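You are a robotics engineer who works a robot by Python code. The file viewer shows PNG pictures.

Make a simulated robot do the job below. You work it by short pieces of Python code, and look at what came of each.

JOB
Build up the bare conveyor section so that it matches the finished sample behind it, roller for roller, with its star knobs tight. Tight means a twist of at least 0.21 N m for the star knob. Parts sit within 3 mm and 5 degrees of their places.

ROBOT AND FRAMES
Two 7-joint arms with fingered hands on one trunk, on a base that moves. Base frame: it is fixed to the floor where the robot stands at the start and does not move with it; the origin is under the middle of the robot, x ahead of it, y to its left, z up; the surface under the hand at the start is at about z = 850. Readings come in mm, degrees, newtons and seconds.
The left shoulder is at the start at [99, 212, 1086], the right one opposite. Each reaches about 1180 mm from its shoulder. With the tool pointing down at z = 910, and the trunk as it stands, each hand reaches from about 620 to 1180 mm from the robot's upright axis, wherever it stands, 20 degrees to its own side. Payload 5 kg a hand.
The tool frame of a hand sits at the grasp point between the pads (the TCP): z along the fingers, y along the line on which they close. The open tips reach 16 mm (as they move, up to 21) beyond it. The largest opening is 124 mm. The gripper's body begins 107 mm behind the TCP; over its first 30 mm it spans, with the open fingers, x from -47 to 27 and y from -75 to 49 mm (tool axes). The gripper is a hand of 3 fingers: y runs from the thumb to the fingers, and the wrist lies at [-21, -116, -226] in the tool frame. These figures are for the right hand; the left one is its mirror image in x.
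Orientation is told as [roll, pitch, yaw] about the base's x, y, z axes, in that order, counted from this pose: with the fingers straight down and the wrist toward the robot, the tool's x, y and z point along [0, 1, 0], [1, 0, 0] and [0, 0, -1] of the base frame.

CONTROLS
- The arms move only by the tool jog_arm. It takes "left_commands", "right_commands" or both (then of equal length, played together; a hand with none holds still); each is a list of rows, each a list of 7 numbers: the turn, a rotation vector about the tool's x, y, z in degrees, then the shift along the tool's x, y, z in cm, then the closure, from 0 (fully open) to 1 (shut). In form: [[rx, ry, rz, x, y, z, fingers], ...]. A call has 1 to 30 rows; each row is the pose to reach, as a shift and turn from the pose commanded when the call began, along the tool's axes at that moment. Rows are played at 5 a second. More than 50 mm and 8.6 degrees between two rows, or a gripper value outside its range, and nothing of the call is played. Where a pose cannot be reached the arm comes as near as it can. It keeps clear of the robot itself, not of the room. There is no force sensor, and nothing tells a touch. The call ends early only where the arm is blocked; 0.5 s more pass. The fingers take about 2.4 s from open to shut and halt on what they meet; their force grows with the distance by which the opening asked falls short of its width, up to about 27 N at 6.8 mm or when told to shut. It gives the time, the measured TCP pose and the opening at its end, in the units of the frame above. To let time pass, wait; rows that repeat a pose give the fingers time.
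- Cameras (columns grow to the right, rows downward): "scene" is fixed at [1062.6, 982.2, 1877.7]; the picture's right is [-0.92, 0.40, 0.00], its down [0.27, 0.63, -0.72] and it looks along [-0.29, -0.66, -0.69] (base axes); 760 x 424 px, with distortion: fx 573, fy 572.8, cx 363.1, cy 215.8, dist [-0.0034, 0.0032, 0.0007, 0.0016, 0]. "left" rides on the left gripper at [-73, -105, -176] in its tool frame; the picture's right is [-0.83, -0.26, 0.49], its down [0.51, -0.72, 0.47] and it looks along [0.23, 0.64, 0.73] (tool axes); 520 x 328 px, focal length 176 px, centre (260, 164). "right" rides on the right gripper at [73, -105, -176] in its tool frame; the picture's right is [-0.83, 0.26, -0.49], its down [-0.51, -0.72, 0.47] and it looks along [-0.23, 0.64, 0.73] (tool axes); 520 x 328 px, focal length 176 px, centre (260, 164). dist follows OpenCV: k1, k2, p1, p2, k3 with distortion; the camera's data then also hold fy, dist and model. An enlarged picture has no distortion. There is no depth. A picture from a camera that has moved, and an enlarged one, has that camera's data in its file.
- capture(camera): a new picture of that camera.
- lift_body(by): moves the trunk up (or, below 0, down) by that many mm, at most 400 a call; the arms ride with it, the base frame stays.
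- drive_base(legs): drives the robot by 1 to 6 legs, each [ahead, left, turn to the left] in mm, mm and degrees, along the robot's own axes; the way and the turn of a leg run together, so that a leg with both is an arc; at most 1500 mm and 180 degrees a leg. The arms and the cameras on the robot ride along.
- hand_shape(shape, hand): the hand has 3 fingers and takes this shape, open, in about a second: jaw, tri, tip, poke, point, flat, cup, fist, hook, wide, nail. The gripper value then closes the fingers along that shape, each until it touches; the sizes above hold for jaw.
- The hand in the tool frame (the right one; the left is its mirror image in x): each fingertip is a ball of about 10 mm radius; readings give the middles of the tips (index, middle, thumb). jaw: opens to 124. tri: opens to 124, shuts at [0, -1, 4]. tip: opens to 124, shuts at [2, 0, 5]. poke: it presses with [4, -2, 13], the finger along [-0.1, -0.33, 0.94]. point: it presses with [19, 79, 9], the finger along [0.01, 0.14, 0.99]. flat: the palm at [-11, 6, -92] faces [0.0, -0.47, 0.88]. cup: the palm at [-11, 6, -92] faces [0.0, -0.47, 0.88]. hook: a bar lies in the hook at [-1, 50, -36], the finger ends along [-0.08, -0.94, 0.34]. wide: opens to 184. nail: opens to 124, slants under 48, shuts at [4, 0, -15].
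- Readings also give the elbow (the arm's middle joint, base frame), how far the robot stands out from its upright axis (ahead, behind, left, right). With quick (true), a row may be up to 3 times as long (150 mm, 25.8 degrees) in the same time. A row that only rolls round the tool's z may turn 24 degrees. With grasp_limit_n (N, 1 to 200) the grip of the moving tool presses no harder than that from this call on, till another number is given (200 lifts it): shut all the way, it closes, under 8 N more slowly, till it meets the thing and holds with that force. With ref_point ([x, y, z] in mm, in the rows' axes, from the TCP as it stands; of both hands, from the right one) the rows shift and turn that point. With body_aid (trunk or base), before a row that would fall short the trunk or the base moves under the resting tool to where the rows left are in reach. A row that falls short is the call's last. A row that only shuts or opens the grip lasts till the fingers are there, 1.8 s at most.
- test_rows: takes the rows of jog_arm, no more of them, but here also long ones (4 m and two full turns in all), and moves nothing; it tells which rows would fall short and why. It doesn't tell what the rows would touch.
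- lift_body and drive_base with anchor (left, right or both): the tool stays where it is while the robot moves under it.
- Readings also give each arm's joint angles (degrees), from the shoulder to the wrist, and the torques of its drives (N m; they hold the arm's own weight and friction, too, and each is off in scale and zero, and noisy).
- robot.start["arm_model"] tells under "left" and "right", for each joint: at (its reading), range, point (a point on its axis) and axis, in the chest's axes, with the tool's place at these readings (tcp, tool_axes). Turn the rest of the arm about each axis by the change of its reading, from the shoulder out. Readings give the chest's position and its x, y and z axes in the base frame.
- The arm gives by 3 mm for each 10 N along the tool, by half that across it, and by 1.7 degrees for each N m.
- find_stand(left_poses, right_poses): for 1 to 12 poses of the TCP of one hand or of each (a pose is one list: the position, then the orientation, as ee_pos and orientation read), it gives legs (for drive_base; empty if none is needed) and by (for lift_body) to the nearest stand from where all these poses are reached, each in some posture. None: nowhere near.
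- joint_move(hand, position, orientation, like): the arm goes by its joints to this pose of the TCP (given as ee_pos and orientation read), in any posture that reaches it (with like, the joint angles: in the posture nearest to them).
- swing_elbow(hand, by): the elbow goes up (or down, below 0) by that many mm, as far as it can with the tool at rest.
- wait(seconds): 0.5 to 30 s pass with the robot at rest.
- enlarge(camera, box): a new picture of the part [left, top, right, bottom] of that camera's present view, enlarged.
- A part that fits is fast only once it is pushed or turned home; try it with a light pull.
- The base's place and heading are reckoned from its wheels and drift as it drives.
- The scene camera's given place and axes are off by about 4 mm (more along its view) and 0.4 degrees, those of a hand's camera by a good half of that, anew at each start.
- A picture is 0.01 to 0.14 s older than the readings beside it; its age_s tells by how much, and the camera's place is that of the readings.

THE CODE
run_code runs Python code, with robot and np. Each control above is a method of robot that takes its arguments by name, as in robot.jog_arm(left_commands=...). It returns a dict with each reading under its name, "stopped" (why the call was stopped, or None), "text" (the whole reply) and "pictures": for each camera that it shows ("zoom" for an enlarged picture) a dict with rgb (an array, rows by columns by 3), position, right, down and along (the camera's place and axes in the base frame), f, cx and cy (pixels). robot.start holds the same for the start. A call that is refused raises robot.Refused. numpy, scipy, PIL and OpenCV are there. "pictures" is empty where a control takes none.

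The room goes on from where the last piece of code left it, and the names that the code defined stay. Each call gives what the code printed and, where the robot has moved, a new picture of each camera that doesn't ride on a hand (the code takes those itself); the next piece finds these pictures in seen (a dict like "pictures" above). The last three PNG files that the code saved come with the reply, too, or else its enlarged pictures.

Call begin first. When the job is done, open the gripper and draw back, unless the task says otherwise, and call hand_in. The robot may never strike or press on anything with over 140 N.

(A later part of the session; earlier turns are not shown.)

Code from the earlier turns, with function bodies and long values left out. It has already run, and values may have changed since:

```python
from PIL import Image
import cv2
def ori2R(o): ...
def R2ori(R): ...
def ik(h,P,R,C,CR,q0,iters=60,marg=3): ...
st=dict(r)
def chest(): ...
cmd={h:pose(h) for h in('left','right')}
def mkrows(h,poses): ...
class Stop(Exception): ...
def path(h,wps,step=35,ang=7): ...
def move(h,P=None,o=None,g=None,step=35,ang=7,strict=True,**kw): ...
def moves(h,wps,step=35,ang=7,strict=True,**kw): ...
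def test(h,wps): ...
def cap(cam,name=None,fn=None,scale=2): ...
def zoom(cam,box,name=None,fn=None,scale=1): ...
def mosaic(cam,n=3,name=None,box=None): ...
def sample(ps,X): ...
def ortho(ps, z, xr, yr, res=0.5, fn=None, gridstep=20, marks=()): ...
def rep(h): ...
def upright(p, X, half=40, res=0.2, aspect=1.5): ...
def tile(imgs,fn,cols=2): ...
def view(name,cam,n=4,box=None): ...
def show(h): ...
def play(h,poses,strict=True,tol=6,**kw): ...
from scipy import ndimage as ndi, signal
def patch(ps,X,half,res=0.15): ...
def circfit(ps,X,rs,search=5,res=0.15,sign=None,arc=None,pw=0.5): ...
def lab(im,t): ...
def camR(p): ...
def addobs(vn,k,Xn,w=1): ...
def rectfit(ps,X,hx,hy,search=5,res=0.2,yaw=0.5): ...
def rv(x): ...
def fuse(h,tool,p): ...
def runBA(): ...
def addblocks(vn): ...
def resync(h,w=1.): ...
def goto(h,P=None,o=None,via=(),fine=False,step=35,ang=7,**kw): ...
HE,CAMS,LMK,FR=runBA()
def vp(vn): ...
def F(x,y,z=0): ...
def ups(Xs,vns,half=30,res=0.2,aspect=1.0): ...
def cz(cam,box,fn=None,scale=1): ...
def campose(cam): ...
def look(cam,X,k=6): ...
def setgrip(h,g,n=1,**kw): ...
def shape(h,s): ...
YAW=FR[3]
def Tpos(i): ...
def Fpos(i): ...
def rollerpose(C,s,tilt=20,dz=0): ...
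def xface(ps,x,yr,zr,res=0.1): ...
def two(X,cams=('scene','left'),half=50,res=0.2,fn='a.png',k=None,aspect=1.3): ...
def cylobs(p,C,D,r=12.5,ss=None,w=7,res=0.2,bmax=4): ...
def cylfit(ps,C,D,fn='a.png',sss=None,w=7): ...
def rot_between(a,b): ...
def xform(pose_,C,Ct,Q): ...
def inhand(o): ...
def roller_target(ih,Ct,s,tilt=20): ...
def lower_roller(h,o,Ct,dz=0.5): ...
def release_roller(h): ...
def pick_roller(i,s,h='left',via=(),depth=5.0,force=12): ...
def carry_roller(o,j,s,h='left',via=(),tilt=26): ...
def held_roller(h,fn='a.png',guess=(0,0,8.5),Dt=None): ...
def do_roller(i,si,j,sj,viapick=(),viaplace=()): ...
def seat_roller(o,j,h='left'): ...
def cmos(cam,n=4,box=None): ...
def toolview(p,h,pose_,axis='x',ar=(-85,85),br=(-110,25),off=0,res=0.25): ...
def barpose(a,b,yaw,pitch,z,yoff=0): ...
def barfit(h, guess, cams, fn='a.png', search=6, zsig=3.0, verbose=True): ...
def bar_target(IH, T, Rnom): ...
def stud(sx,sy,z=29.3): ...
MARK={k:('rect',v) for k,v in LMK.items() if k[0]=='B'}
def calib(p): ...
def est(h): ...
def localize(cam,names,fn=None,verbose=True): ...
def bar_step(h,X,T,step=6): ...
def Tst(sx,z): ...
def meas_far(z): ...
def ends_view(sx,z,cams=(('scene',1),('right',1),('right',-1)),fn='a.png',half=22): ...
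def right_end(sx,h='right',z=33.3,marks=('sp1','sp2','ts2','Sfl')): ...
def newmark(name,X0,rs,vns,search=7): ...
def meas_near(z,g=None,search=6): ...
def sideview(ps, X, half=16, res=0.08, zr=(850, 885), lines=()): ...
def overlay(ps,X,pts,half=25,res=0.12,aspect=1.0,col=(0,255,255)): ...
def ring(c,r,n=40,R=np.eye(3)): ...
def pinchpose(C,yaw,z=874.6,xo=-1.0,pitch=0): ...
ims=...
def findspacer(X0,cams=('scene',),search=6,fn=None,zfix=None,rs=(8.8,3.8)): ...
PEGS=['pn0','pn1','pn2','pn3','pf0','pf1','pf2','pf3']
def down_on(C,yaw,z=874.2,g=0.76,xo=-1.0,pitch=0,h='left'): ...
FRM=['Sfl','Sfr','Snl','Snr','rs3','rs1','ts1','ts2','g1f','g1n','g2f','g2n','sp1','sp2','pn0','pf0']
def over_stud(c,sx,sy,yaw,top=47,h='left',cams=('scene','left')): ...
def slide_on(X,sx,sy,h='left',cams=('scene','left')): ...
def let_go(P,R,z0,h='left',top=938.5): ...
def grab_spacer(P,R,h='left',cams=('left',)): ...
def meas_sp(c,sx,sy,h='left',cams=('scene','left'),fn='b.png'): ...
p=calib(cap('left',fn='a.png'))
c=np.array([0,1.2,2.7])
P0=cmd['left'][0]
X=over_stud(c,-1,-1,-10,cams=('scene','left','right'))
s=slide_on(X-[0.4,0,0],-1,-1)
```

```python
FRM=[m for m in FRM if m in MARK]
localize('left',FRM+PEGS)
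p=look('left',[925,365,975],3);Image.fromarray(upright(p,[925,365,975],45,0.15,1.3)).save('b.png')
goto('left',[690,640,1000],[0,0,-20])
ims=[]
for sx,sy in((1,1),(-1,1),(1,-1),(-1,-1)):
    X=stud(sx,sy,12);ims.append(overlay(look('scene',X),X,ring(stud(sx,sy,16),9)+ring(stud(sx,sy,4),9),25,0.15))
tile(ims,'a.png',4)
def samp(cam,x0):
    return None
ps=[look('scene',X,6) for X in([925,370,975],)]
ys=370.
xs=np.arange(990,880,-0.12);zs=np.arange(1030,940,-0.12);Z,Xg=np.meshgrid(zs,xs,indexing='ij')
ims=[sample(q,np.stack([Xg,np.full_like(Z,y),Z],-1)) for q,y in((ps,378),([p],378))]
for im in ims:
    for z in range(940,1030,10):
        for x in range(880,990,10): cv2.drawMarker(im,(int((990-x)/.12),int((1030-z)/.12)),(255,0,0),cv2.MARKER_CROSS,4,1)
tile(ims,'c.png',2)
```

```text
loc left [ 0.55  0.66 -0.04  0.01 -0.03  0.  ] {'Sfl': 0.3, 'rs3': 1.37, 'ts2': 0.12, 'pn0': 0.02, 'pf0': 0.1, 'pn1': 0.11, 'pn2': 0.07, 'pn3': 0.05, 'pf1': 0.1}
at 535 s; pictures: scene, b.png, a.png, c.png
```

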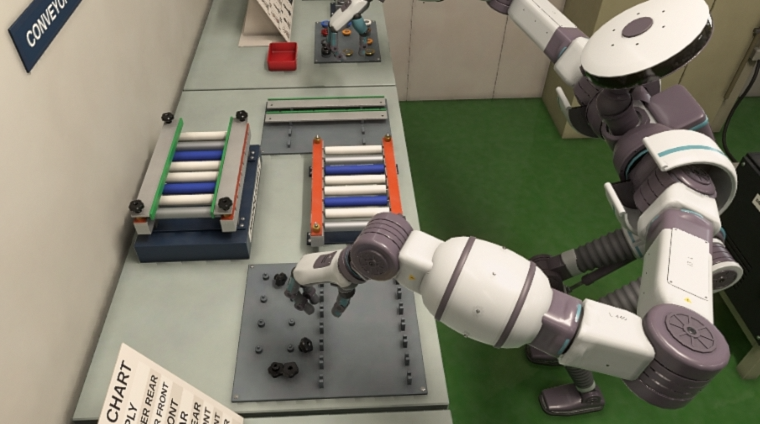

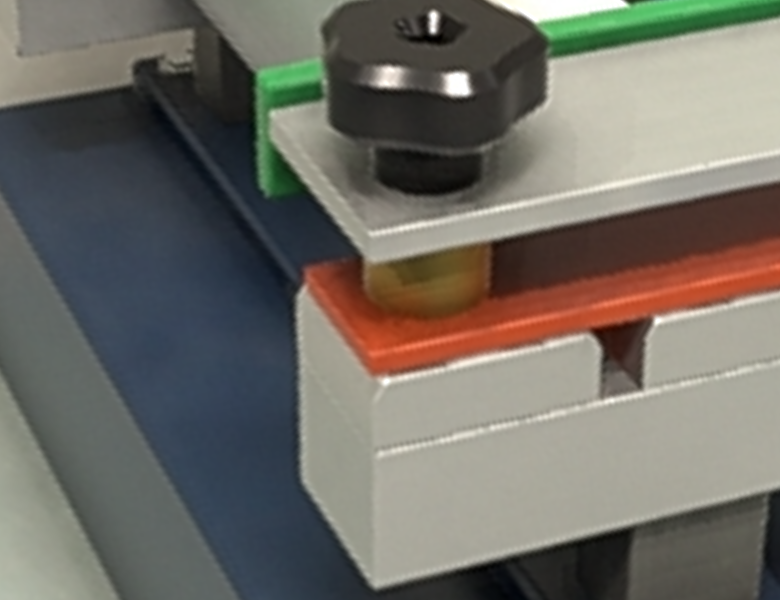

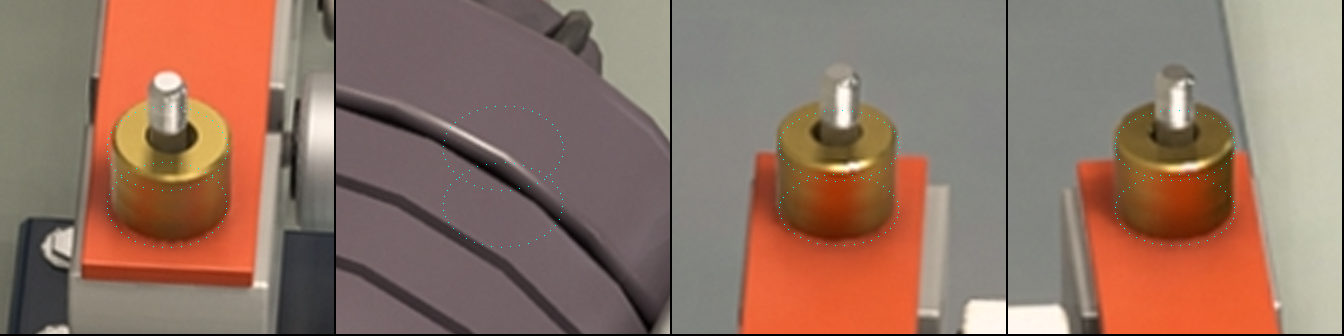

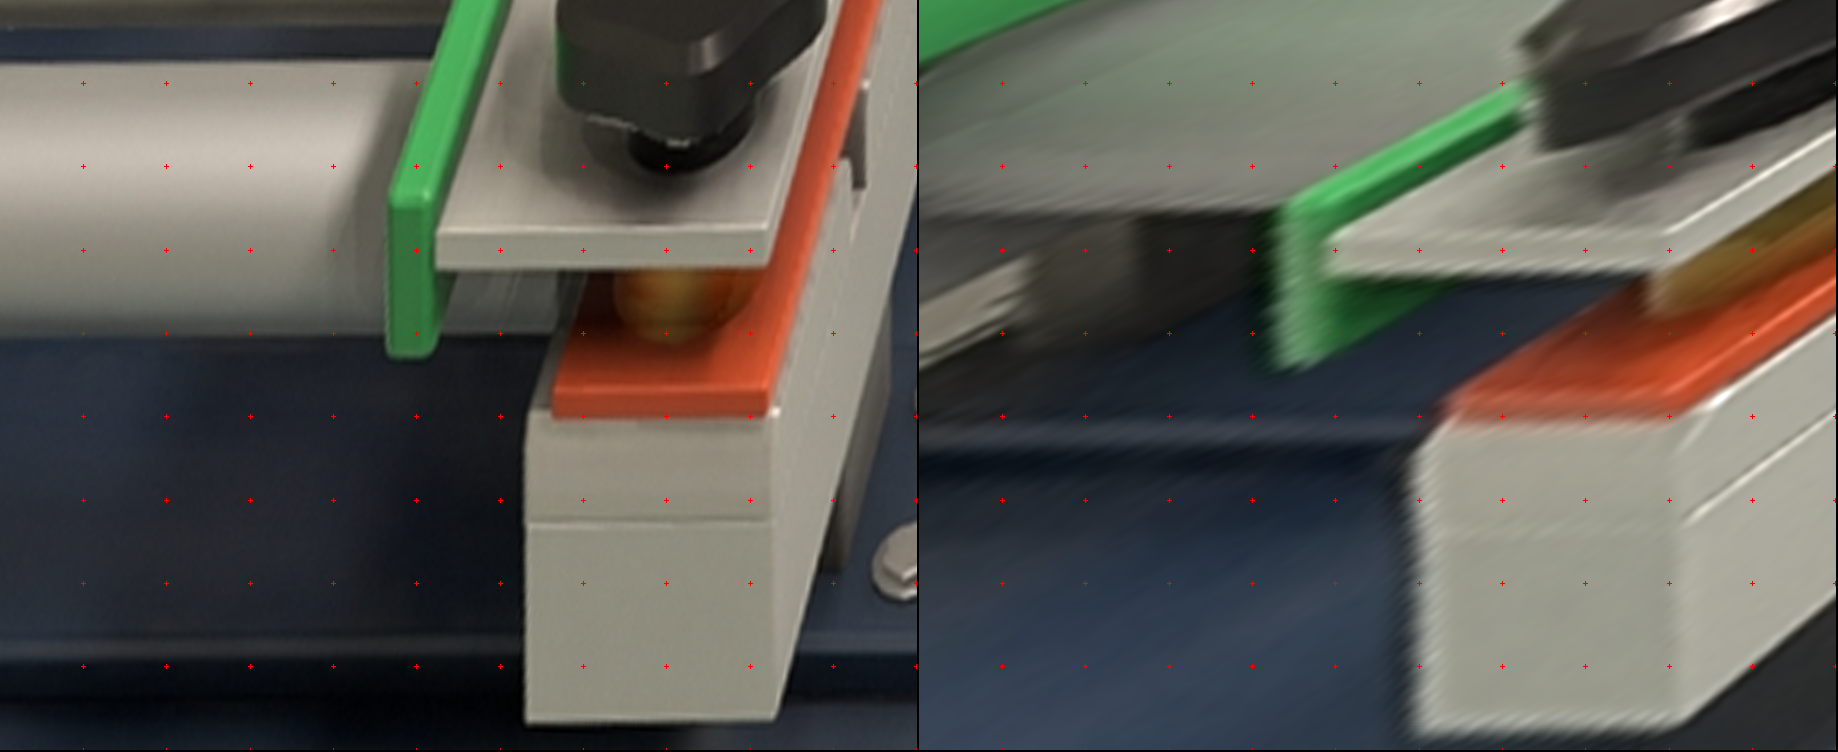

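```python
goto('right',[700,-230,1000],[0,0,-100]);show('right')
for z in(945,965,985):
    test('right',[([690,-100,z],[0,0,-140]),([690,60,z],[0,0,-180]),([707,190,z],[0,0,-180])])
C,CR=chest()
for yaw,q0 in((-180,[146.3,25.0,-106.6,88.7,-39.7,102.7,59.8]),(0,[146,32,-106,100,67,-67,74])):
    for z in(945,965,985):
        print(yaw,z,ik('right',[707,190,z],ori2R([0,0,yaw]),C,CR,q0,200,1))
print(ik('right',[700,-179,880],ori2R([0,0,90]),C,CR,[144,49,-118,69,144,-74,-83],200,1))
```

```text
right P [ 702.06 -227.51  997.5 ] ori [ -0.2  -0.2 -99.9] gap 36.0 q [149.8, 45.9, -111.1, 78.5, -103.6, 112.4, -56.7] elbow [ 299.78 -297.1  1212.7 ] t 539.1
every row is in reach
right fingertips at the last pose, as now bent (base frame): [[700.0, -76.0, 936.0], [708.0, -53.0, 936.0], [758.0, -85.0, 936.0]]
every row is in reach
right fingertips at the last pose, as now bent (base frame): [[700.0, -76.0, 956.0], [708.0, -53.0, 956.0], [758.0, -85.0, 956.0]]
every row is in reach
right fingertips at the last pose, as now bent (base frame): [[700.0, -76.0, 976.0], [708.0, -53.0, 976.0], [758.0, -85.0, 976.0]]
-180 945 (array([ 143.38,    5.65, -121.9 ,   44.23,  -36.22,  114.  ,   34.75]), True)
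-180 965 (array([ 146.6 ,    3.74, -129.04,   43.26,  -29.75,  114.  ,   32.09]), True)
-180 985 (array([ 150.05,    1.1 , -138.18,   42.24,  -21.69,  114.  ,   28.5 ]), True)
0 945 (array([ 146.23,   33.1 , -105.97,  100.21,   70.13,  -68.52,   73.07]), True)
0 965 (array([ 147.46,   33.05, -105.27,   99.7 ,   71.77,  -69.39,   71.9 ]), True)
0 985 (array([ 148.67,   32.95, -104.58,   99.07,   73.39,  -70.26,   70.72]), True)
(array([ 143.24,   51.36, -118.32,   64.48,  143.54,  -77.44,  -87.76]), True)
at 539 s; pictures: scene
```

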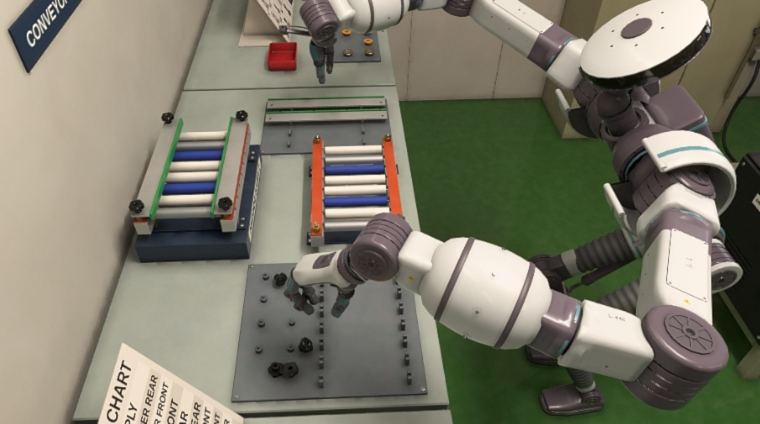

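```python
G2=barfit('right',[LMK['g2f'],LMK['g2n']],[('scene',0),('scene',1)],zsig=0.1,search=4,fn=None)
P,R=barpose('g2f','g2n',-90,0,876.0,yoff=-9.75);print(P)
goto('right',P+[0,0,28],R,via=[(P+[0,0,100],R,0.58)],fine=True);show('right')
localize('right',['g1f','g1n','g2f','g2n','rs3','rs1']);resync('right')
move('right',P+[0,0,5],R,step=8);resync('right',0.6);move('right',P,R)
localize('right',['g1f','g1n','g2f','g2n','rs3','rs1']);print(est('right')[0]-P,st['right_finger_gap'])
two(P,('scene','right'),half=55,res=0.22)
```

```text
holes [ 872.53 -245.97  876.64] [ 528.48 -242.74  880.86] res [('scene', 0, 0.03), ('scene', 1, 0.03)]
[ 700.62 -254.11  880.4 ]
right P [ 700.86 -252.83  907.5 ] ori [ -0.2  -0.1 -89.1] gap 49.1 q [145.8, 50.8, -114.0, 84.3, -109.3, 101.5, -61.9] elbow [ 281.88 -323.57 1178.8 ] t 542.4
loc right [-0.24 -0.46  0.03 -0.03  0.02  0.  ] {'g1f': 0.07, 'g2f': 0.05, 'g2n': 0.02}
loc right [-0.04 -0.24 -0.22 -0.01 -0.02 -0.05] {'g1f': 0.09, 'g2f': 0.01, 'g2n': 0.06}
[ 0.6   0.97 -0.4 ] 49.1
at 544 s; pictures: scene, a.png
```

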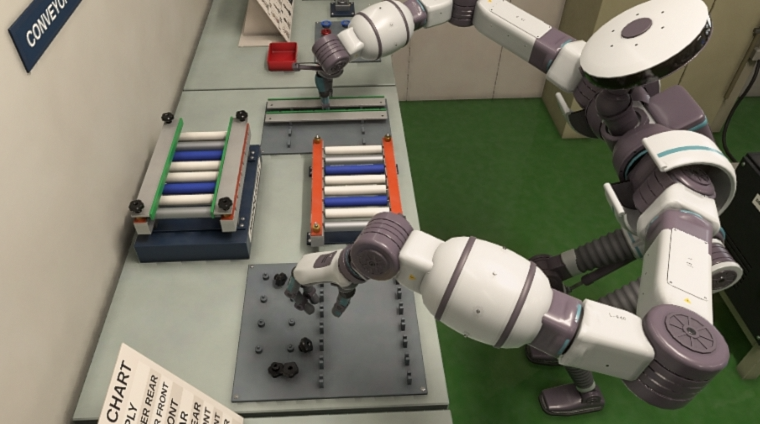

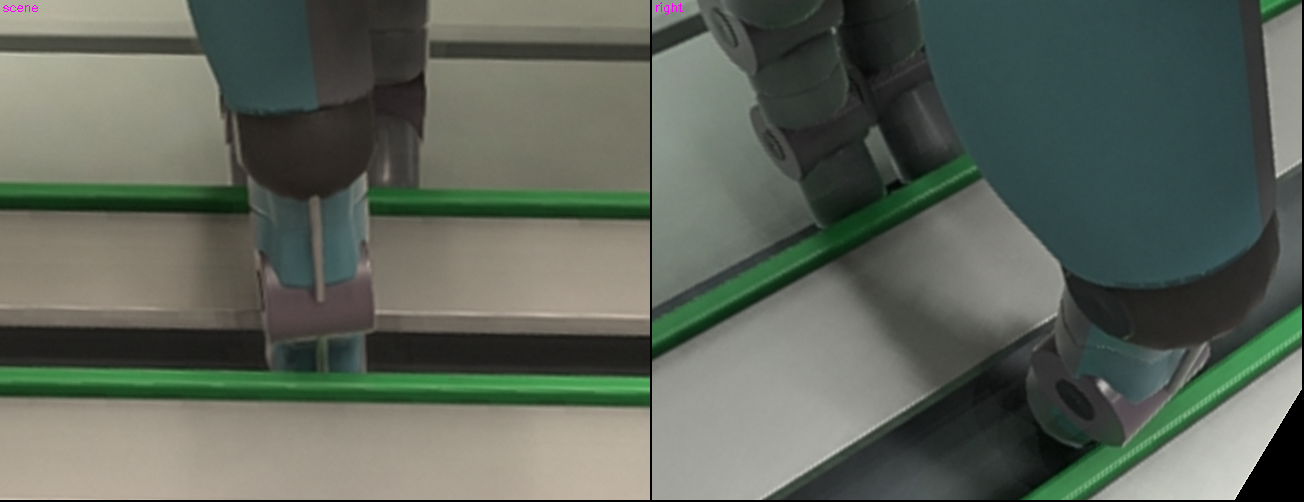

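```python
move('right',P+[-0.3,-0.6,-1.8],R)
setgrip('right',1,1,grasp_limit_n=200);setgrip('right',1,2);print(st['right_finger_gap'],st['right_fingertips'])
Pt,Rt=est('right');IH=(np.array([LMK['g2f'],LMK['g2n']])-Pt)@Rt;print(IH)
for k in('g2f','g2n'): MARK.pop(k)
FRM=[m for m in FRM if m in MARK]
move('right',P+[0,0,25],R,step=6);print(st['right_finger_gap'])
localize('right',['g1f','g1n','rs3','rs1'])
Pt,Rt=est('right');X=barfit('right',Pt+IH@Rt.T,[('scene',0),('right',0),('scene',1),('right',1)],search=12);IH=(X-Pt)@Rt;print(IH)
two(Pt,('scene','right'),half=55,res=0.22,fn='b.png')
```

```text
40.1 [[12.8, 30.4, 4.7], [-12.7, 31.1, 5.1], [0.2, -28.5, 3.4]]
[[ 171.63   -9.09    1.13]
 [-172.8    -9.08   -1.52]]
40.0
loc right [-0.24  0.76 -0.19  0.05  0.02  0.02] {'g1f': 0.13}
holes [ 871.37 -241.5   901.24] [ 527.41 -245.8   908.98] res [('scene', 0, 0.16), ('right', 0, 0.55), ('scene', 1, 0.21), ('right', 1, 0.99)]
[[ 171.85   -8.78    3.33]
 [-172.17   -9.19   -3.07]]
at 548 s; pictures: scene, a.png, b.png
```

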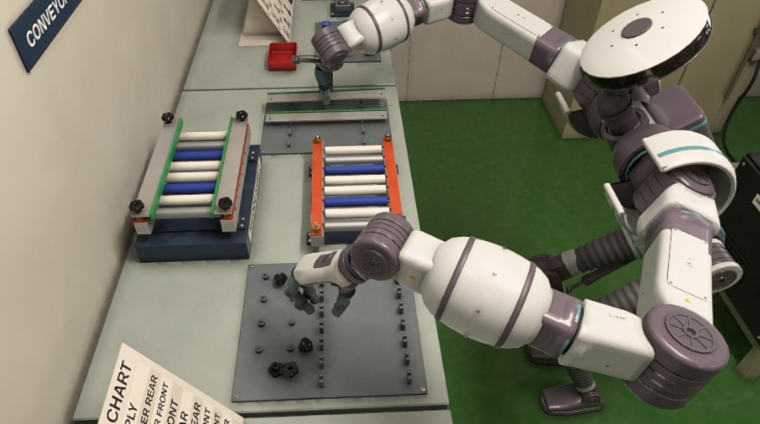

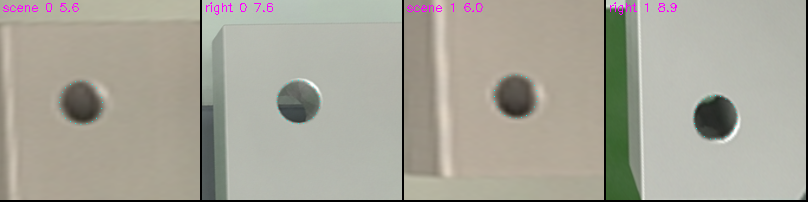

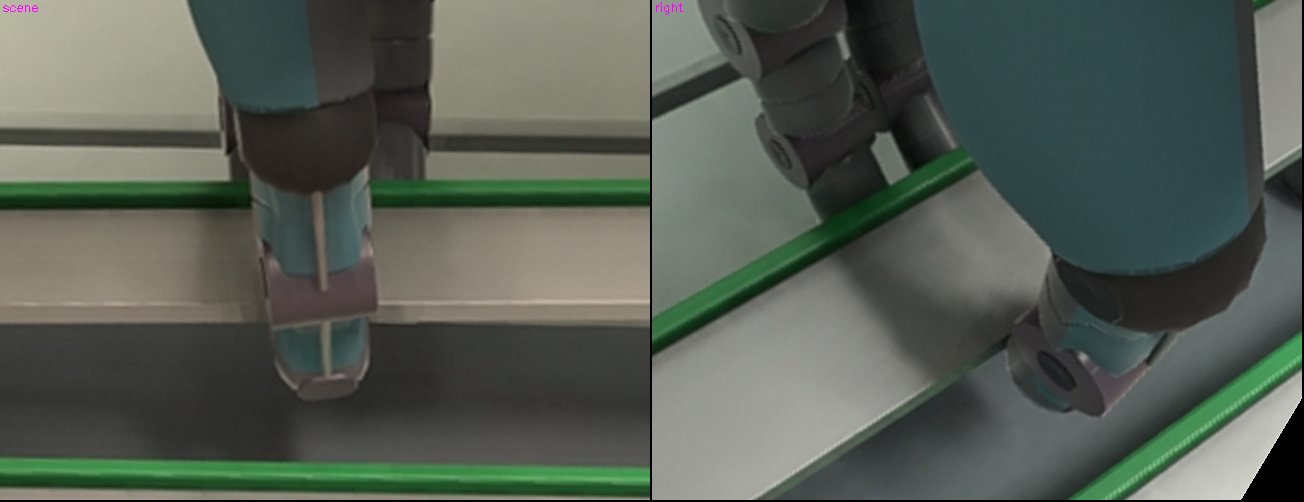

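```python
IH=IH[::-1]
goto('left',[620,560,1040],[0,20,0])
T=Tst(1,52)
P,R=bar_target(IH,T,ori2R([0,0,-180+YAW]));P0=cmd['right'][0];print(P,R2ori(R))
goto('right',P,R,via=[([P0[0],P0[1],985],None),([680,-130,985],[0,0,-130]),([685,40,985],R),([P[0],P[1],982],R)],fine=True,step=22,ang=4.5);show('right')
def meas_g(sx,z,cams,g=None,search=6):
    localize('right',['ts1','rs1','Snl','Snr','g1n'] if sx>0 else ['ts2','rs3','Sfl','Sfr','pn0','pf0','pn1','pf1'],'b.png')
    localize('left',(['Snl'] if sx>0 else [])+['ts1','ts2','pn0','pf0','pn1','pf1'],None)
    X=barfit('right',Tst(sx,z) if g is None else g,cams,search=search,zsig=5);print(X-Tst(sx,z),st['right_finger_gap']);return X
CF=[('scene',0),('right',0),('left',0),('right',1)]
Pt,Rt=est('right');X=meas_g(1,52,CF,Pt+IH@Rt.T,12)
cap('right',fn='c.png');
```

```text
[708.13 190.77 972.13] [   1.07   -0.   -179.26]
right P [706.63 190.59 972.3 ] ori [   1.    -0.1 -179.3] gap 39.7 q [146.2, 2.5, -130.4, 41.7, -29.6, 115.0, 31.0] elbow [ 427.     28.63 1232.9 ] t 559.7
loc right [ 0.21  0.53 -0.28  0.06 -0.05 -0.03] {'rs1': 0.18, 'Snr': 2.26, 'g1n': 0.05}
loc left [ 0.21 -0.35 -0.17 -0.04  0.    0.01] {'Snl': 0.08, 'ts1': 0.1, 'ts2': 0.17, 'pn0': 0.04, 'pf0': 0.06, 'pn1': 0.11, 'pf1': 0.06}
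holes [711.94 363.86 969.68] [720.33  19.92 976.45] res [('scene', 0, 0.03), ('right', 0, 0.25), ('left', 0, 0.34), ('right', 1, 0.03)]
[[-3.17  0.83 -2.31]
 [ 1.2   0.87  4.46]] 39.7
at 560 s; pictures: scene, b.png, a.png, c.png
```

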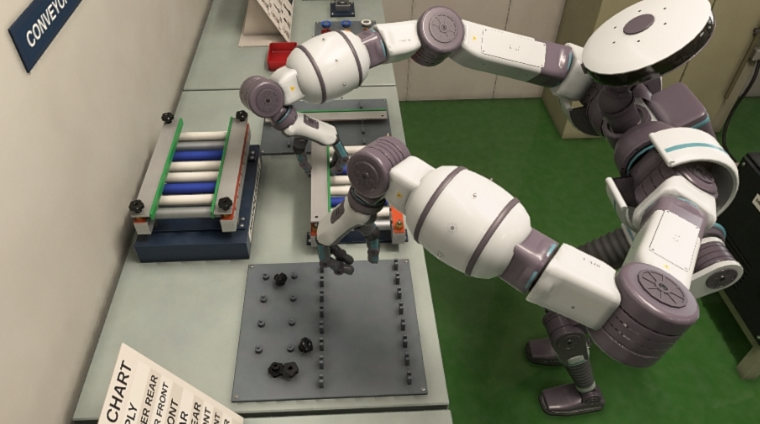

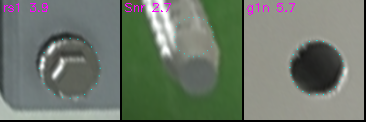

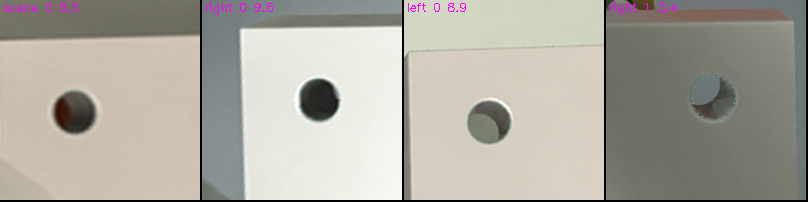

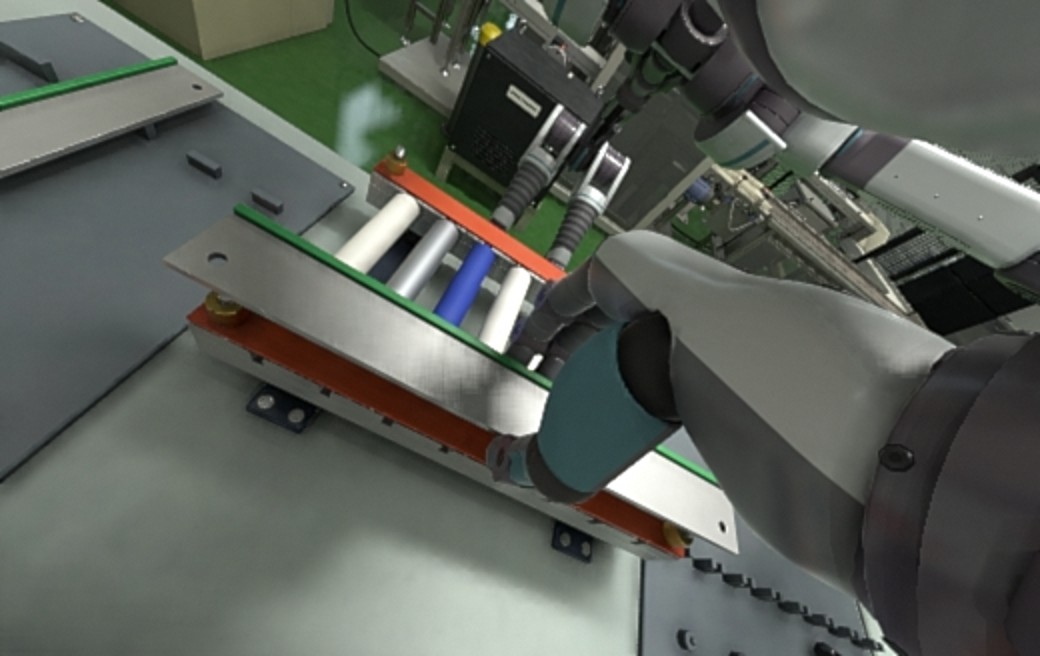

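```python
bar_step('right',X,Tst(1,39))
def meas_g(sx,z,cams,g=None,search=6):
    localize('right',['ts1','rs1','g1n'] if sx>0 else ['ts2','rs3','Sfl','Sfr','pn0','pf0','pn1','pf1'],None)
    localize('left',(['Snl'] if sx>0 else [])+['ts1','ts2','pn0','pf0','pn1','pf1'],None)
    X=barfit('right',Tst(sx,z) if g is None else g,cams,search=search,zsig=5);print(X-Tst(sx,z),st['right_finger_gap']);return X
X=meas_g(1,39,CF)
ps=[look('scene',stud(1,y,39),6) for y in(-.8,0,.8)]
ortho(ps,959,(675,745),(-10,390),0.3,'b.png',marks=[(x[0],x[1],3.75) for x in X])
Image.fromarray(upright(look('scene',stud(1,1.05,30)),stud(1,1.05,30),30,0.12,1.4)).save('c.png')
```

```text
loc right [-0.24  0.72 -0.03  0.06  0.02 -0.08] {'rs1': 0.17, 'g1n': 0.04}
loc left [-0.25 -0.28  0.46 -0.05  0.    0.01] {'Snl': 0.08, 'ts1': 0.15, 'ts2': 0.14, 'pn0': 0.03, 'pf0': 0.08, 'pn1': 0.07, 'pf1': 0.05}
holes [717.3  362.82 957.12] [718.46  18.73 959.21] res [('scene', 0, 0.09), ('right', 0, 0.66), ('left', 0, 0.27), ('right', 1, 0.01)]
[[ 2.19 -0.21 -1.88]
 [-0.66 -0.32  0.21]] 39.7
at 561 s; pictures: scene, a.png, b.png, c.png
```

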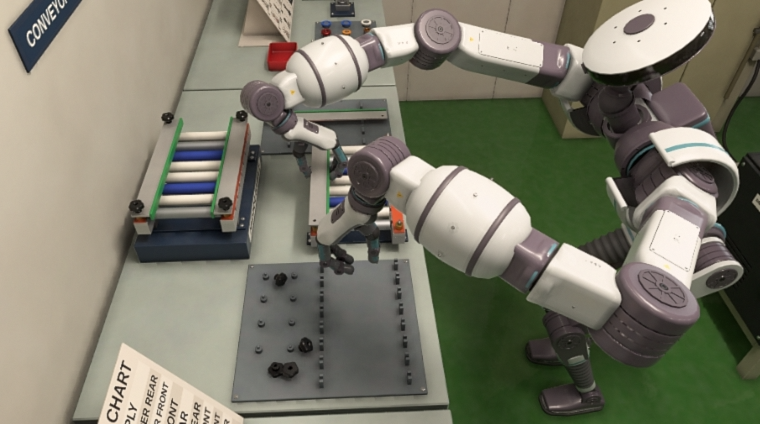

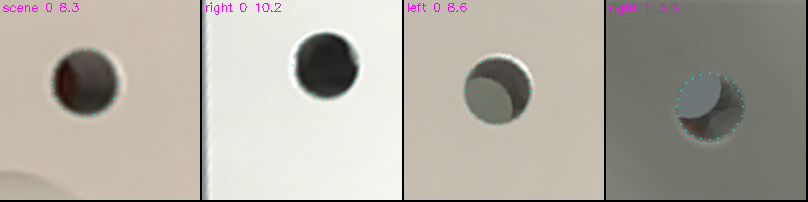

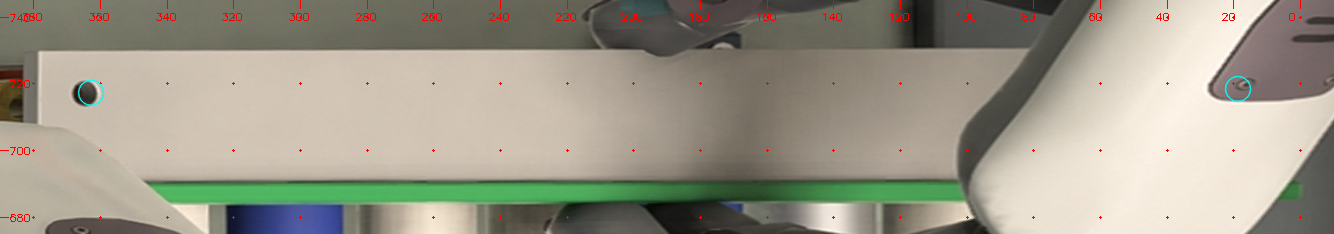

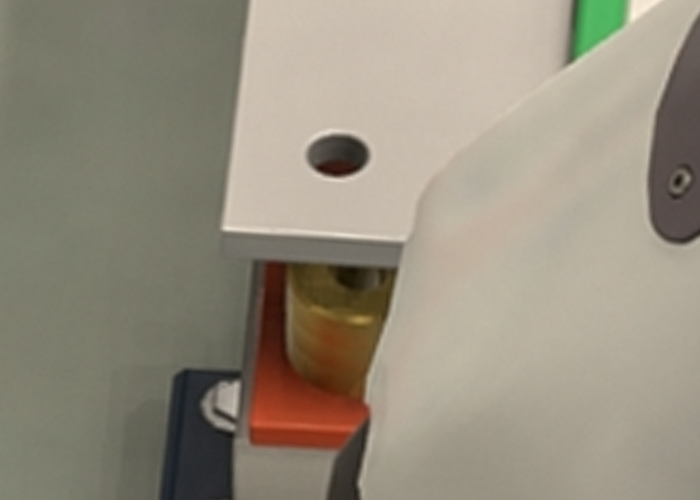

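```python
X[1,0]=718.1
T=X+(Tst(1,37.5)-X)*np.array([0.75,0.75,1.0])
bar_step('right',X,T)
X=meas_g(1,37.5,CF)
ps=[look('scene',stud(1,y,39),6) for y in(-.8,0,.8)]
ortho(ps,957.5,(700,745),(-10,390),0.25,'b.png',marks=[(x[0],x[1],3.75) for x in Tst(1,37.5)],gridstep=10);
```

```text
loc right [-0.38  0.15  0.7  -0.05  0.09 -0.04] {'rs1': 0.14, 'g1n': 0.53}
loc left [ 0.1  -0.47  0.04 -0.06  0.01  0.01] {'Snl': 0.05, 'ts1': 0.14, 'ts2': 0.18, 'pn0': 0.02, 'pf0': 0.07, 'pn1': 0.1, 'pf1': 0.08}
holes [716.57 363.73 957.6 ] [718.28  19.64 960.7 ] res [('scene', 0, 0.16), ('right', 0, 0.54), ('left', 0, 0.45), ('right', 1, 0.04)]
[[ 1.46  0.7   0.11]
 [-0.84  0.59  3.2 ]] 39.7
at 561 s; pictures: scene, a.png, b.png
```

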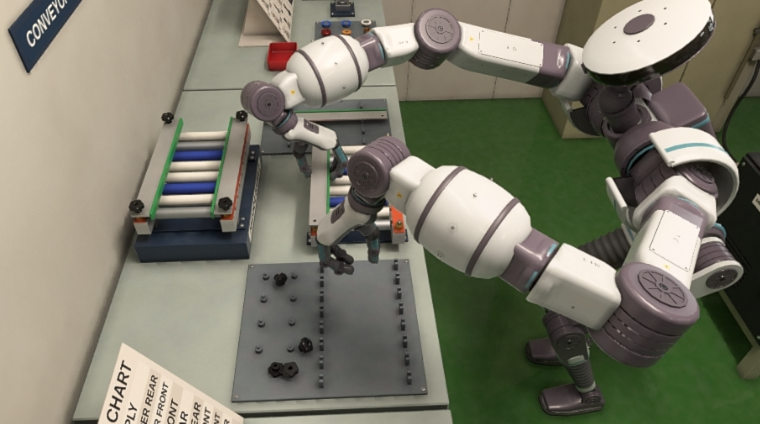

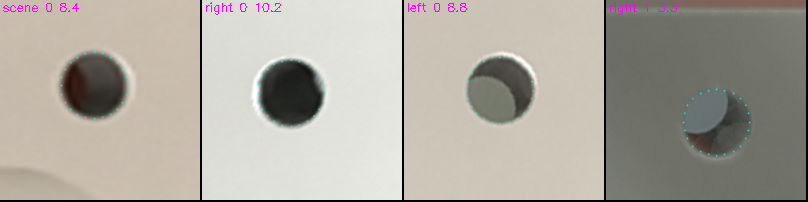

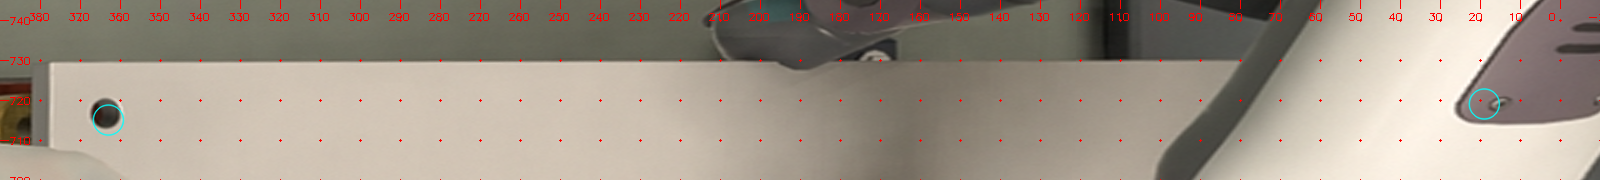

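```python
def edge_x(ps,z,x0,ys,w=4):
    out=[]
    for y in ys:
        xs=np.arange(x0-w,x0+w,0.05);yy=np.arange(y-8,y+8,0.5)
        G=np.stack([*np.meshgrid(xs,yy,indexing='ij'),np.full((len(xs),len(yy)),float(z))],-1)
        pr=ndi.gaussian_filter1d(sample(ps,G).astype(float).mean(1),4,axis=0);g=np.linalg.norm(np.gradient(pr,axis=0),axis=1)
        out.append(xs[g.argmax()])
    k=np.polyfit(ys,out,1);print('edge',np.round(out,2),'yaw',round(-np.degrees(k[0]),2));return k
def meas_far_g(z):
    X=meas_g(1,z,CF);ps=[look('scene',stud(1,y,z),6) for y in(-.5,.8)]
    k=edge_x(ps,920+z,730,[365,320,280,240,140,100]);X[1,0]=X[0,0]+k[0]*(X[1,1]-X[0,1]);print(X-Tst(1,z));return X
P,R=xform(cmd['right'],X.mean(0),X.mean(0)+[0,-0.4,-0.5],rv([0.2,0,0.45]));move('right',P,R)
X=meas_far_g(37.5)
```

```text
loc right [-0.14  0.83 -0.25  0.07 -0.01 -0.1 ] {'rs1': 0.23, 'g1n': 0.07}
loc left [ 0.39  0.01 -0.27 -0.   -0.02  0.04] {'Snl': 0.1, 'ts1': 0.12, 'ts2': 0.09, 'pn0': 0.03, 'pf0': 0.06, 'pn1': 0.08, 'pf1': 0.11}
holes [713.66 364.2  959.17] [719.76  20.16 957.07] res [('scene', 0, 0.0), ('right', 0, 0.46), ('left', 0, 0.46), ('right', 1, 0.01)]
[[-1.45  1.17  1.67]
 [ 0.63  1.11 -0.42]] 39.7
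edge [726.6  727.25 727.8  728.35 729.7  730.3 ] yaw 0.79
[[-1.45  1.17  1.67]
 [-0.71  1.11 -0.42]]
at 562 s; pictures: scene, a.png
```

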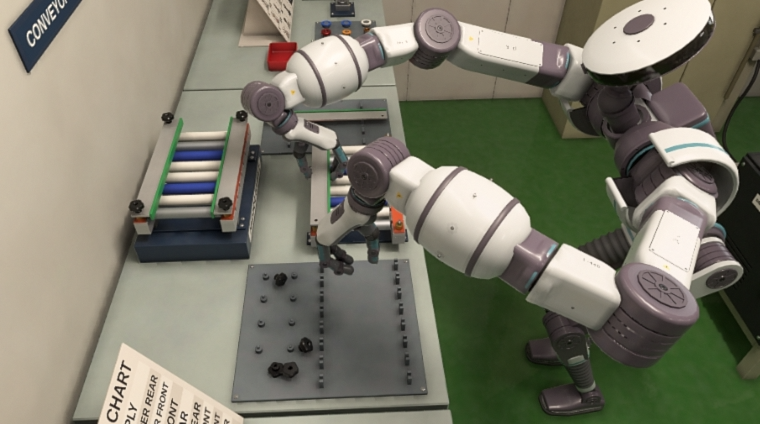

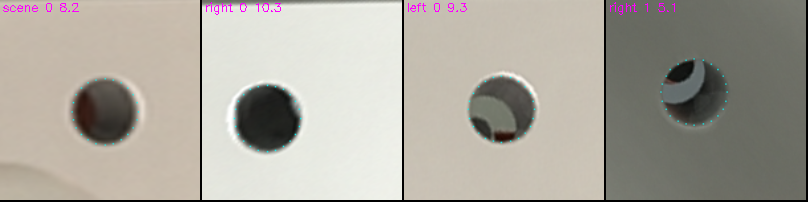

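```python
P,R=cmd['right'];P=P+[0.8,-0.9,0]
moves('right',[(P+[0,0,-2],R),(P+[0,0,-10],R)],step=2)
ends_view(1,24,(('scene',1),('right',1),('right',-1)));show('right')
```

```text
right P [708.75 189.26 947.1 ] ori [  -0.8    0.  -179.3] gap 39.6 q [143.6, 4.4, -126.2, 42.8, -33.0, 113.4, 31.5] elbow [ 427.87   13.53 1218.  ] t 563.4
at 563 s; pictures: scene, a.png
```

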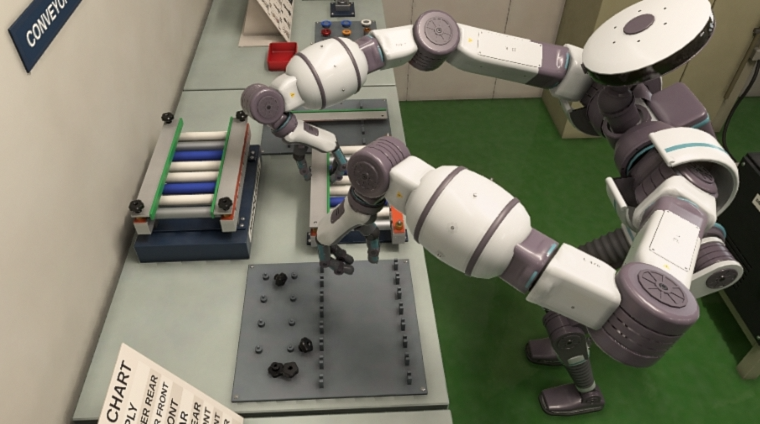

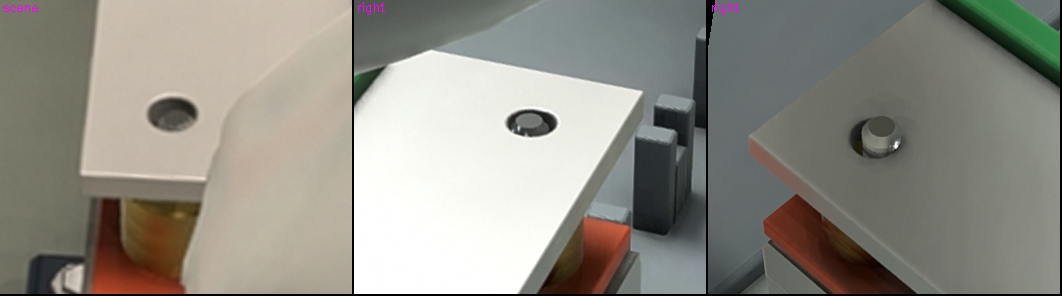

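```python
P,R=cmd['right'];move('right',P+[-0.3,0,-6],rv([-0.5,0,0])@R,step=2);show('right')
ends_view(1,22,(('scene',1),('right',1),('right',-1)),'b.png')
setgrip('right',0.53,2);P,R=cmd['right']
move('right',P+[0,0,35],R,step=10)
ends_view(1,22,(('scene',1),('left',1),('right',1),('right',-1)))
```

```text
right P [707.56 190.41 941.9 ] ori [  -0.4    0.  -179.3] gap 39.5 q [143.5, 4.5, -126.3, 43.4, -33.3, 113.0, 31.8] elbow [ 428.34   15.11 1216.4 ] t 564.4
at 567 s; pictures: scene, b.png, a.png
```

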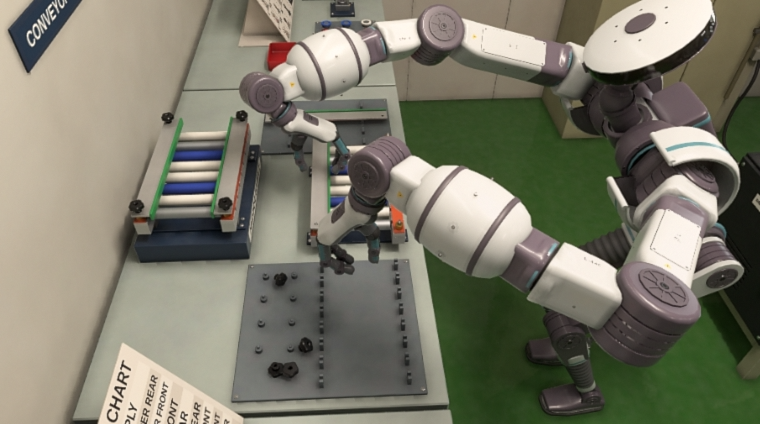

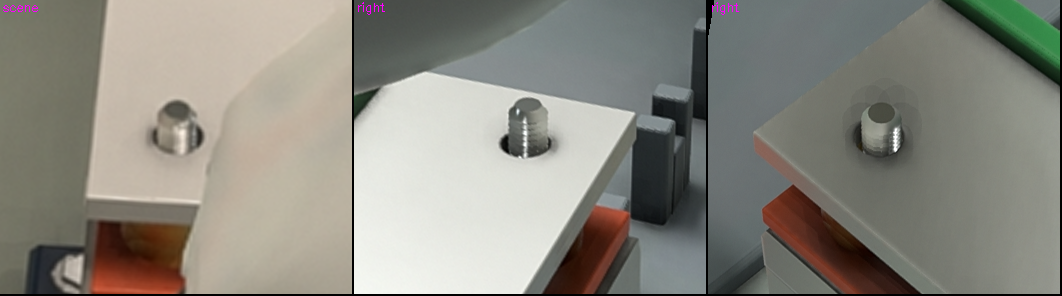

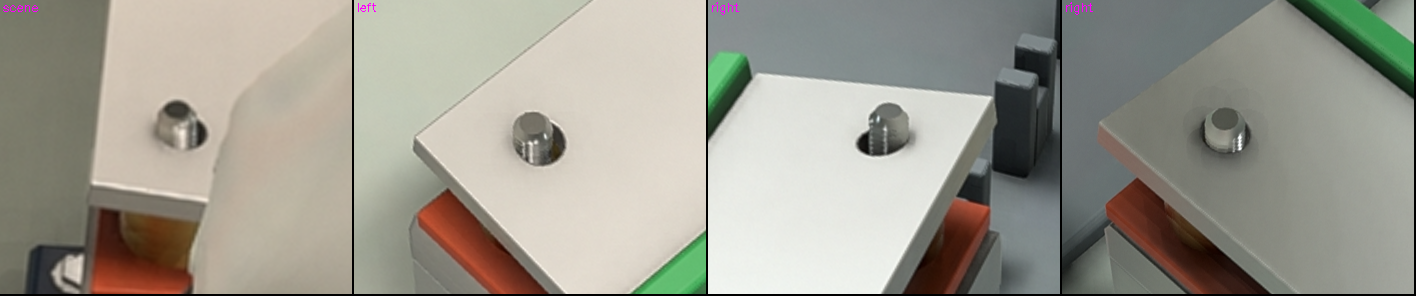

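```python
P,R=barpose('g1f','g1n',-90,0,874.5,yoff=-9.75);print(P)
goto('right',P+[0,0,28],R,via=[([690,60,985],[0,0,-178]),([690,-100,990],[0,0,-130]),(P+[0,0,100],R,0.56)],fine=True);show('right')
localize('right',['g1f','g1n','rs3','rs1']);resync('right')
move('right',P+[0,0,5],R,step=8);resync('right',0.6);move('right',P,R)
localize('right',['g1f','g1n','rs3','rs1']);print(est('right')[0]-P,st['right_finger_gap'])
two(P,('scene','right'),half=55,res=0.22)
```

```text
[ 699.64 -179.03  878.9 ]
right P [ 700.5  -178.52  906.1 ] ori [  0.    0.1 -89.4] gap 55.1 q [149.9, 44.1, -122.0, 86.8, -101.5, 99.1, -53.5] elbow [ 303.46 -291.62 1220.6 ] t 572.9
loc right [-0.   -0.2  -0.23 -0.01  0.    0.04] {'g1f': 1.85, 'g1n': 0.07}
loc right [-0.69  0.03 -0.19  0.01  0.08  0.01] {'g1f': 0.13, 'g1n': 0.06}
[ 0.65  0.06 -0.66] 55.1
at 574 s; pictures: scene, a.png
```

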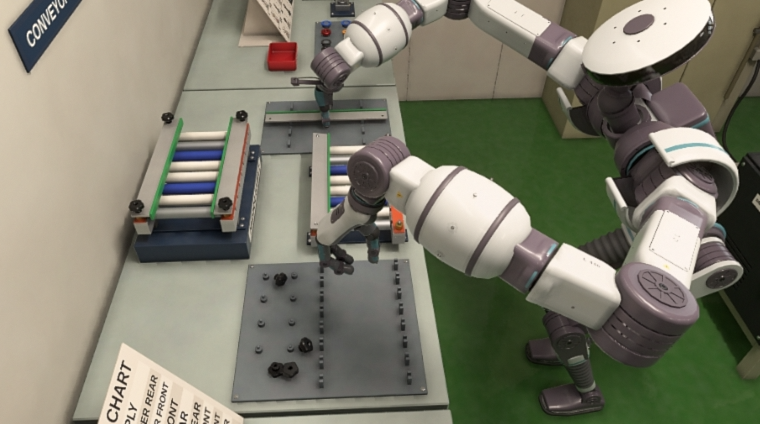

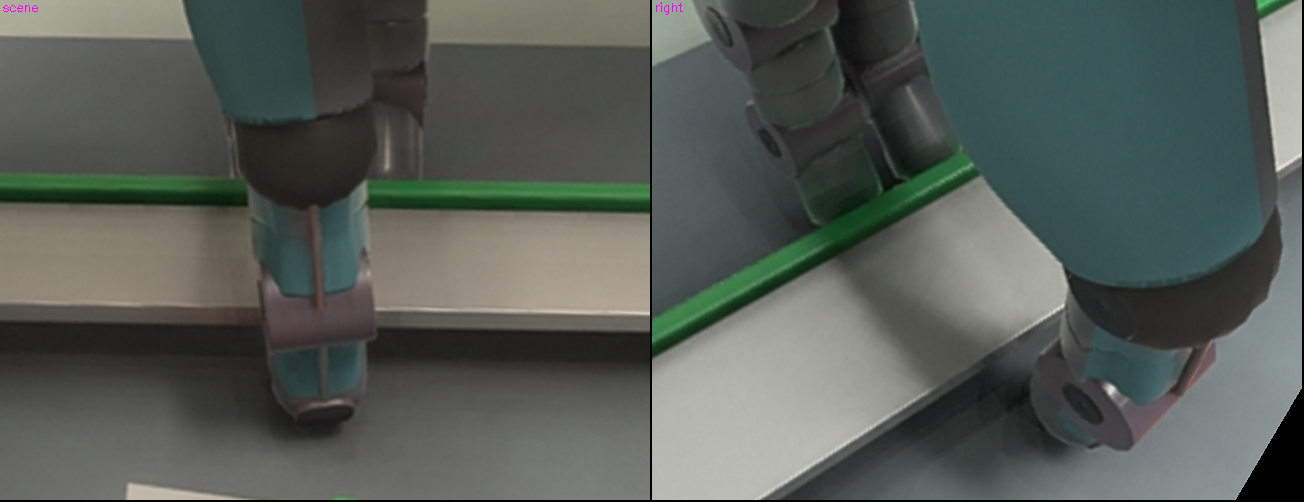

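```python
setgrip('right',1,1,grasp_limit_n=200);setgrip('right',1,2);print(st['right_finger_gap'],st['right_fingertips'])
Pt,Rt=est('right');IH=(np.array([LMK['g1f'],LMK['g1n']])-Pt)@Rt;print(IH)
for k in('g1f','g1n'): MARK.pop(k)
FRM=[m for m in FRM if m in MARK]
move('right',P+[0,0,25],R,step=6);print(st['right_finger_gap'])
Pt,Rt=est('right');X=barfit('right',Pt+IH@Rt.T,[('scene',0),('right',0),('scene',1),('right',1)],search=12,fn='c.png');IH=(X-Pt)@Rt;print(IH)
assert 36<st['right_finger_gap']<46
goto('left',[470,570,1040],[0,0,-15])
T=Tst(-1,52)
P,R=bar_target(IH,T,ori2R([0,0,YAW]));P0=cmd['right'][0];print(P,R2ori(R))
goto('right',P,R,via=[([P0[0],P0[1],995],None),([640,-30,1000],[0,0,-50]),([560,150,1000],R),([P[0],P[1],995],R)],fine=True,step=22,ang=4.5);show('right')
def meas_g(sx,z,cams,g=None,search=6):
    localize('right',['ts1','rs1','ts2','rs3','Sfl','Sfr','pn0','pf0','pn1','pf1'],None)
    localize('left',['Sfl','ts1','ts2','pn0','pf0','pn1','pf1'],None)
    X=barfit('right',Tst(sx,z) if g is None else g,cams,search=search,zsig=5);print(X-Tst(sx,z),st['right_finger_gap']);return X
Pt,Rt=est('right');X=meas_g(-1,52,CF,Pt+IH@Rt.T,12)
ps=[look('scene',stud(-1,y,52),6) for y in(-.8,0,.8)]
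ortho(ps,972,(495,565),(-10,390),0.3,'b.png',marks=[(x[0],x[1],3.75) for x in X]);
```

```text
40.3 [[12.1, 29.9, 5.6], [-12.0, 30.8, 3.9], [-0.1, -30.3, 3.9]]
[[ 171.21   -9.95   -1.2 ]
 [-173.13  -10.88   -0.3 ]]
40.3
holes [ 870.5  -167.29  902.49] [ 526.49 -174.29  901.52] res [('scene', 0, 0.08), ('right', 0, 0.22), ('scene', 1, 0.2), ('right', 1, 1.01)]
[[ 171.18  -10.46   -0.66]
 [-172.89   -8.94    0.52]]
[532.83 189.7  971.92] [-0.2  -0.    0.42]
right P [532.66 189.8  971.7 ] ori [-0.   0.2  0.5] gap 39.1 q [146.8, 41.0, -99.3, 125.5, -111.3, 81.1, -93.1] elbow [ 325.77 -265.17 1227.9 ] t 587.9
loc right [-0.21  0.14 -0.64  0.09 -0.08 -0.03] {'ts1': 0.29, 'rs1': 0.36, 'ts2': 0.48, 'Sfl': 0.4, 'pn0': 0.09, 'pf0': 0.13, 'pn1': 0.26, 'pf1': 0.7}
loc left [ 0.44  0.22 -0.35  0.02  0.01  0.04] {'Sfl': 0.18, 'ts1': 0.04, 'ts2': 0.12, 'pn0': 0.43, 'pf0': 0.16, 'pn1': 0.13, 'pf1': 0.17}
holes [521.68 360.8  969.72] [524.34  16.75 974.79] res [('scene', 0, 0.04), ('right', 0, 0.51), ('left', 0, 0.3), ('right', 1, 0.01)]
[[ 0.56  0.04 -2.28]
 [-0.8  -0.03  2.8 ]] 39.1
at 588 s; pictures: scene, c.png, a.png, b.png
```

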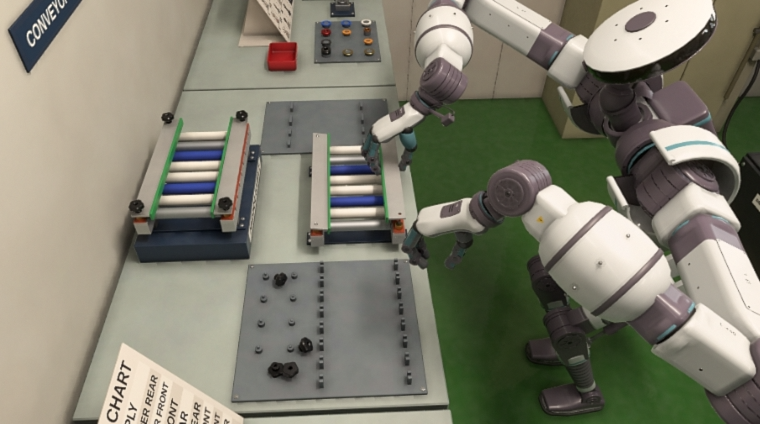

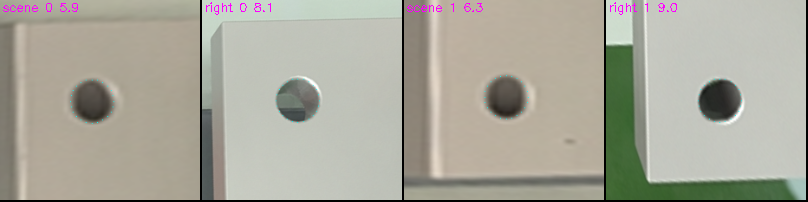

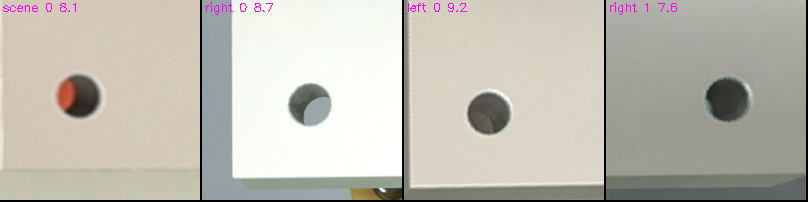

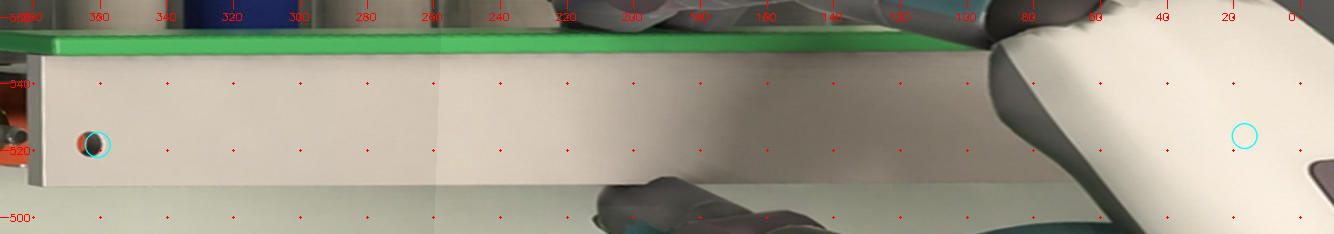

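```python
def meas_near_g(z):
    X=meas_g(-1,z,CF);ps=[look('scene',stud(-1,y,z),6) for y in(-.5,.8)]
    k=edge_x(ps,920+z,510,[365,320,280,240,130,90])
    yaw=k[0]-(X[0,2]-X[1,2])/344*0.11*(-1)*(-1)*0
    X[1,0]=0.3*X[1,0]+0.7*(X[0,0]+k[0]*(X[1,1]-X[0,1]));print(X-Tst(-1,z));return X
X[1,0]-=0.5
bar_step('right',X,Tst(-1,38.5))
X=meas_near_g(38.5)
```

```text
loc right [-0.05  0.1   0.09 -0.01  0.01 -0.07] {'ts1': 0.1, 'rs1': 0.04, 'ts2': 0.13, 'Sfl': 0.12, 'pn0': 0.07, 'pf0': 0.18, 'pn1': 0.22, 'pf1': 0.8}
loc left [ 0.38  0.3  -0.29  0.03  0.01  0.05] {'Sfl': 0.19, 'ts1': 0.03, 'ts2': 0.08, 'pn0': 0.33, 'pf0': 0.18, 'pn1': 0.12, 'pf1': 0.19}
holes [520.64 360.16 960.37] [524.79  16.08 960.24] res [('scene', 0, 0.01), ('right', 0, 0.02), ('left', 0, 0.07), ('right', 1, 0.02)]
[[-0.49 -0.6   1.88]
 [-0.35 -0.7   1.75]] 39.1
edge [507.85 508.3  508.65 509.05 510.4  511.15] yaw 0.68
[[-0.49 -0.6   1.88]
 [-0.42 -0.7   1.75]]
at 589 s; pictures: scene, a.png
```

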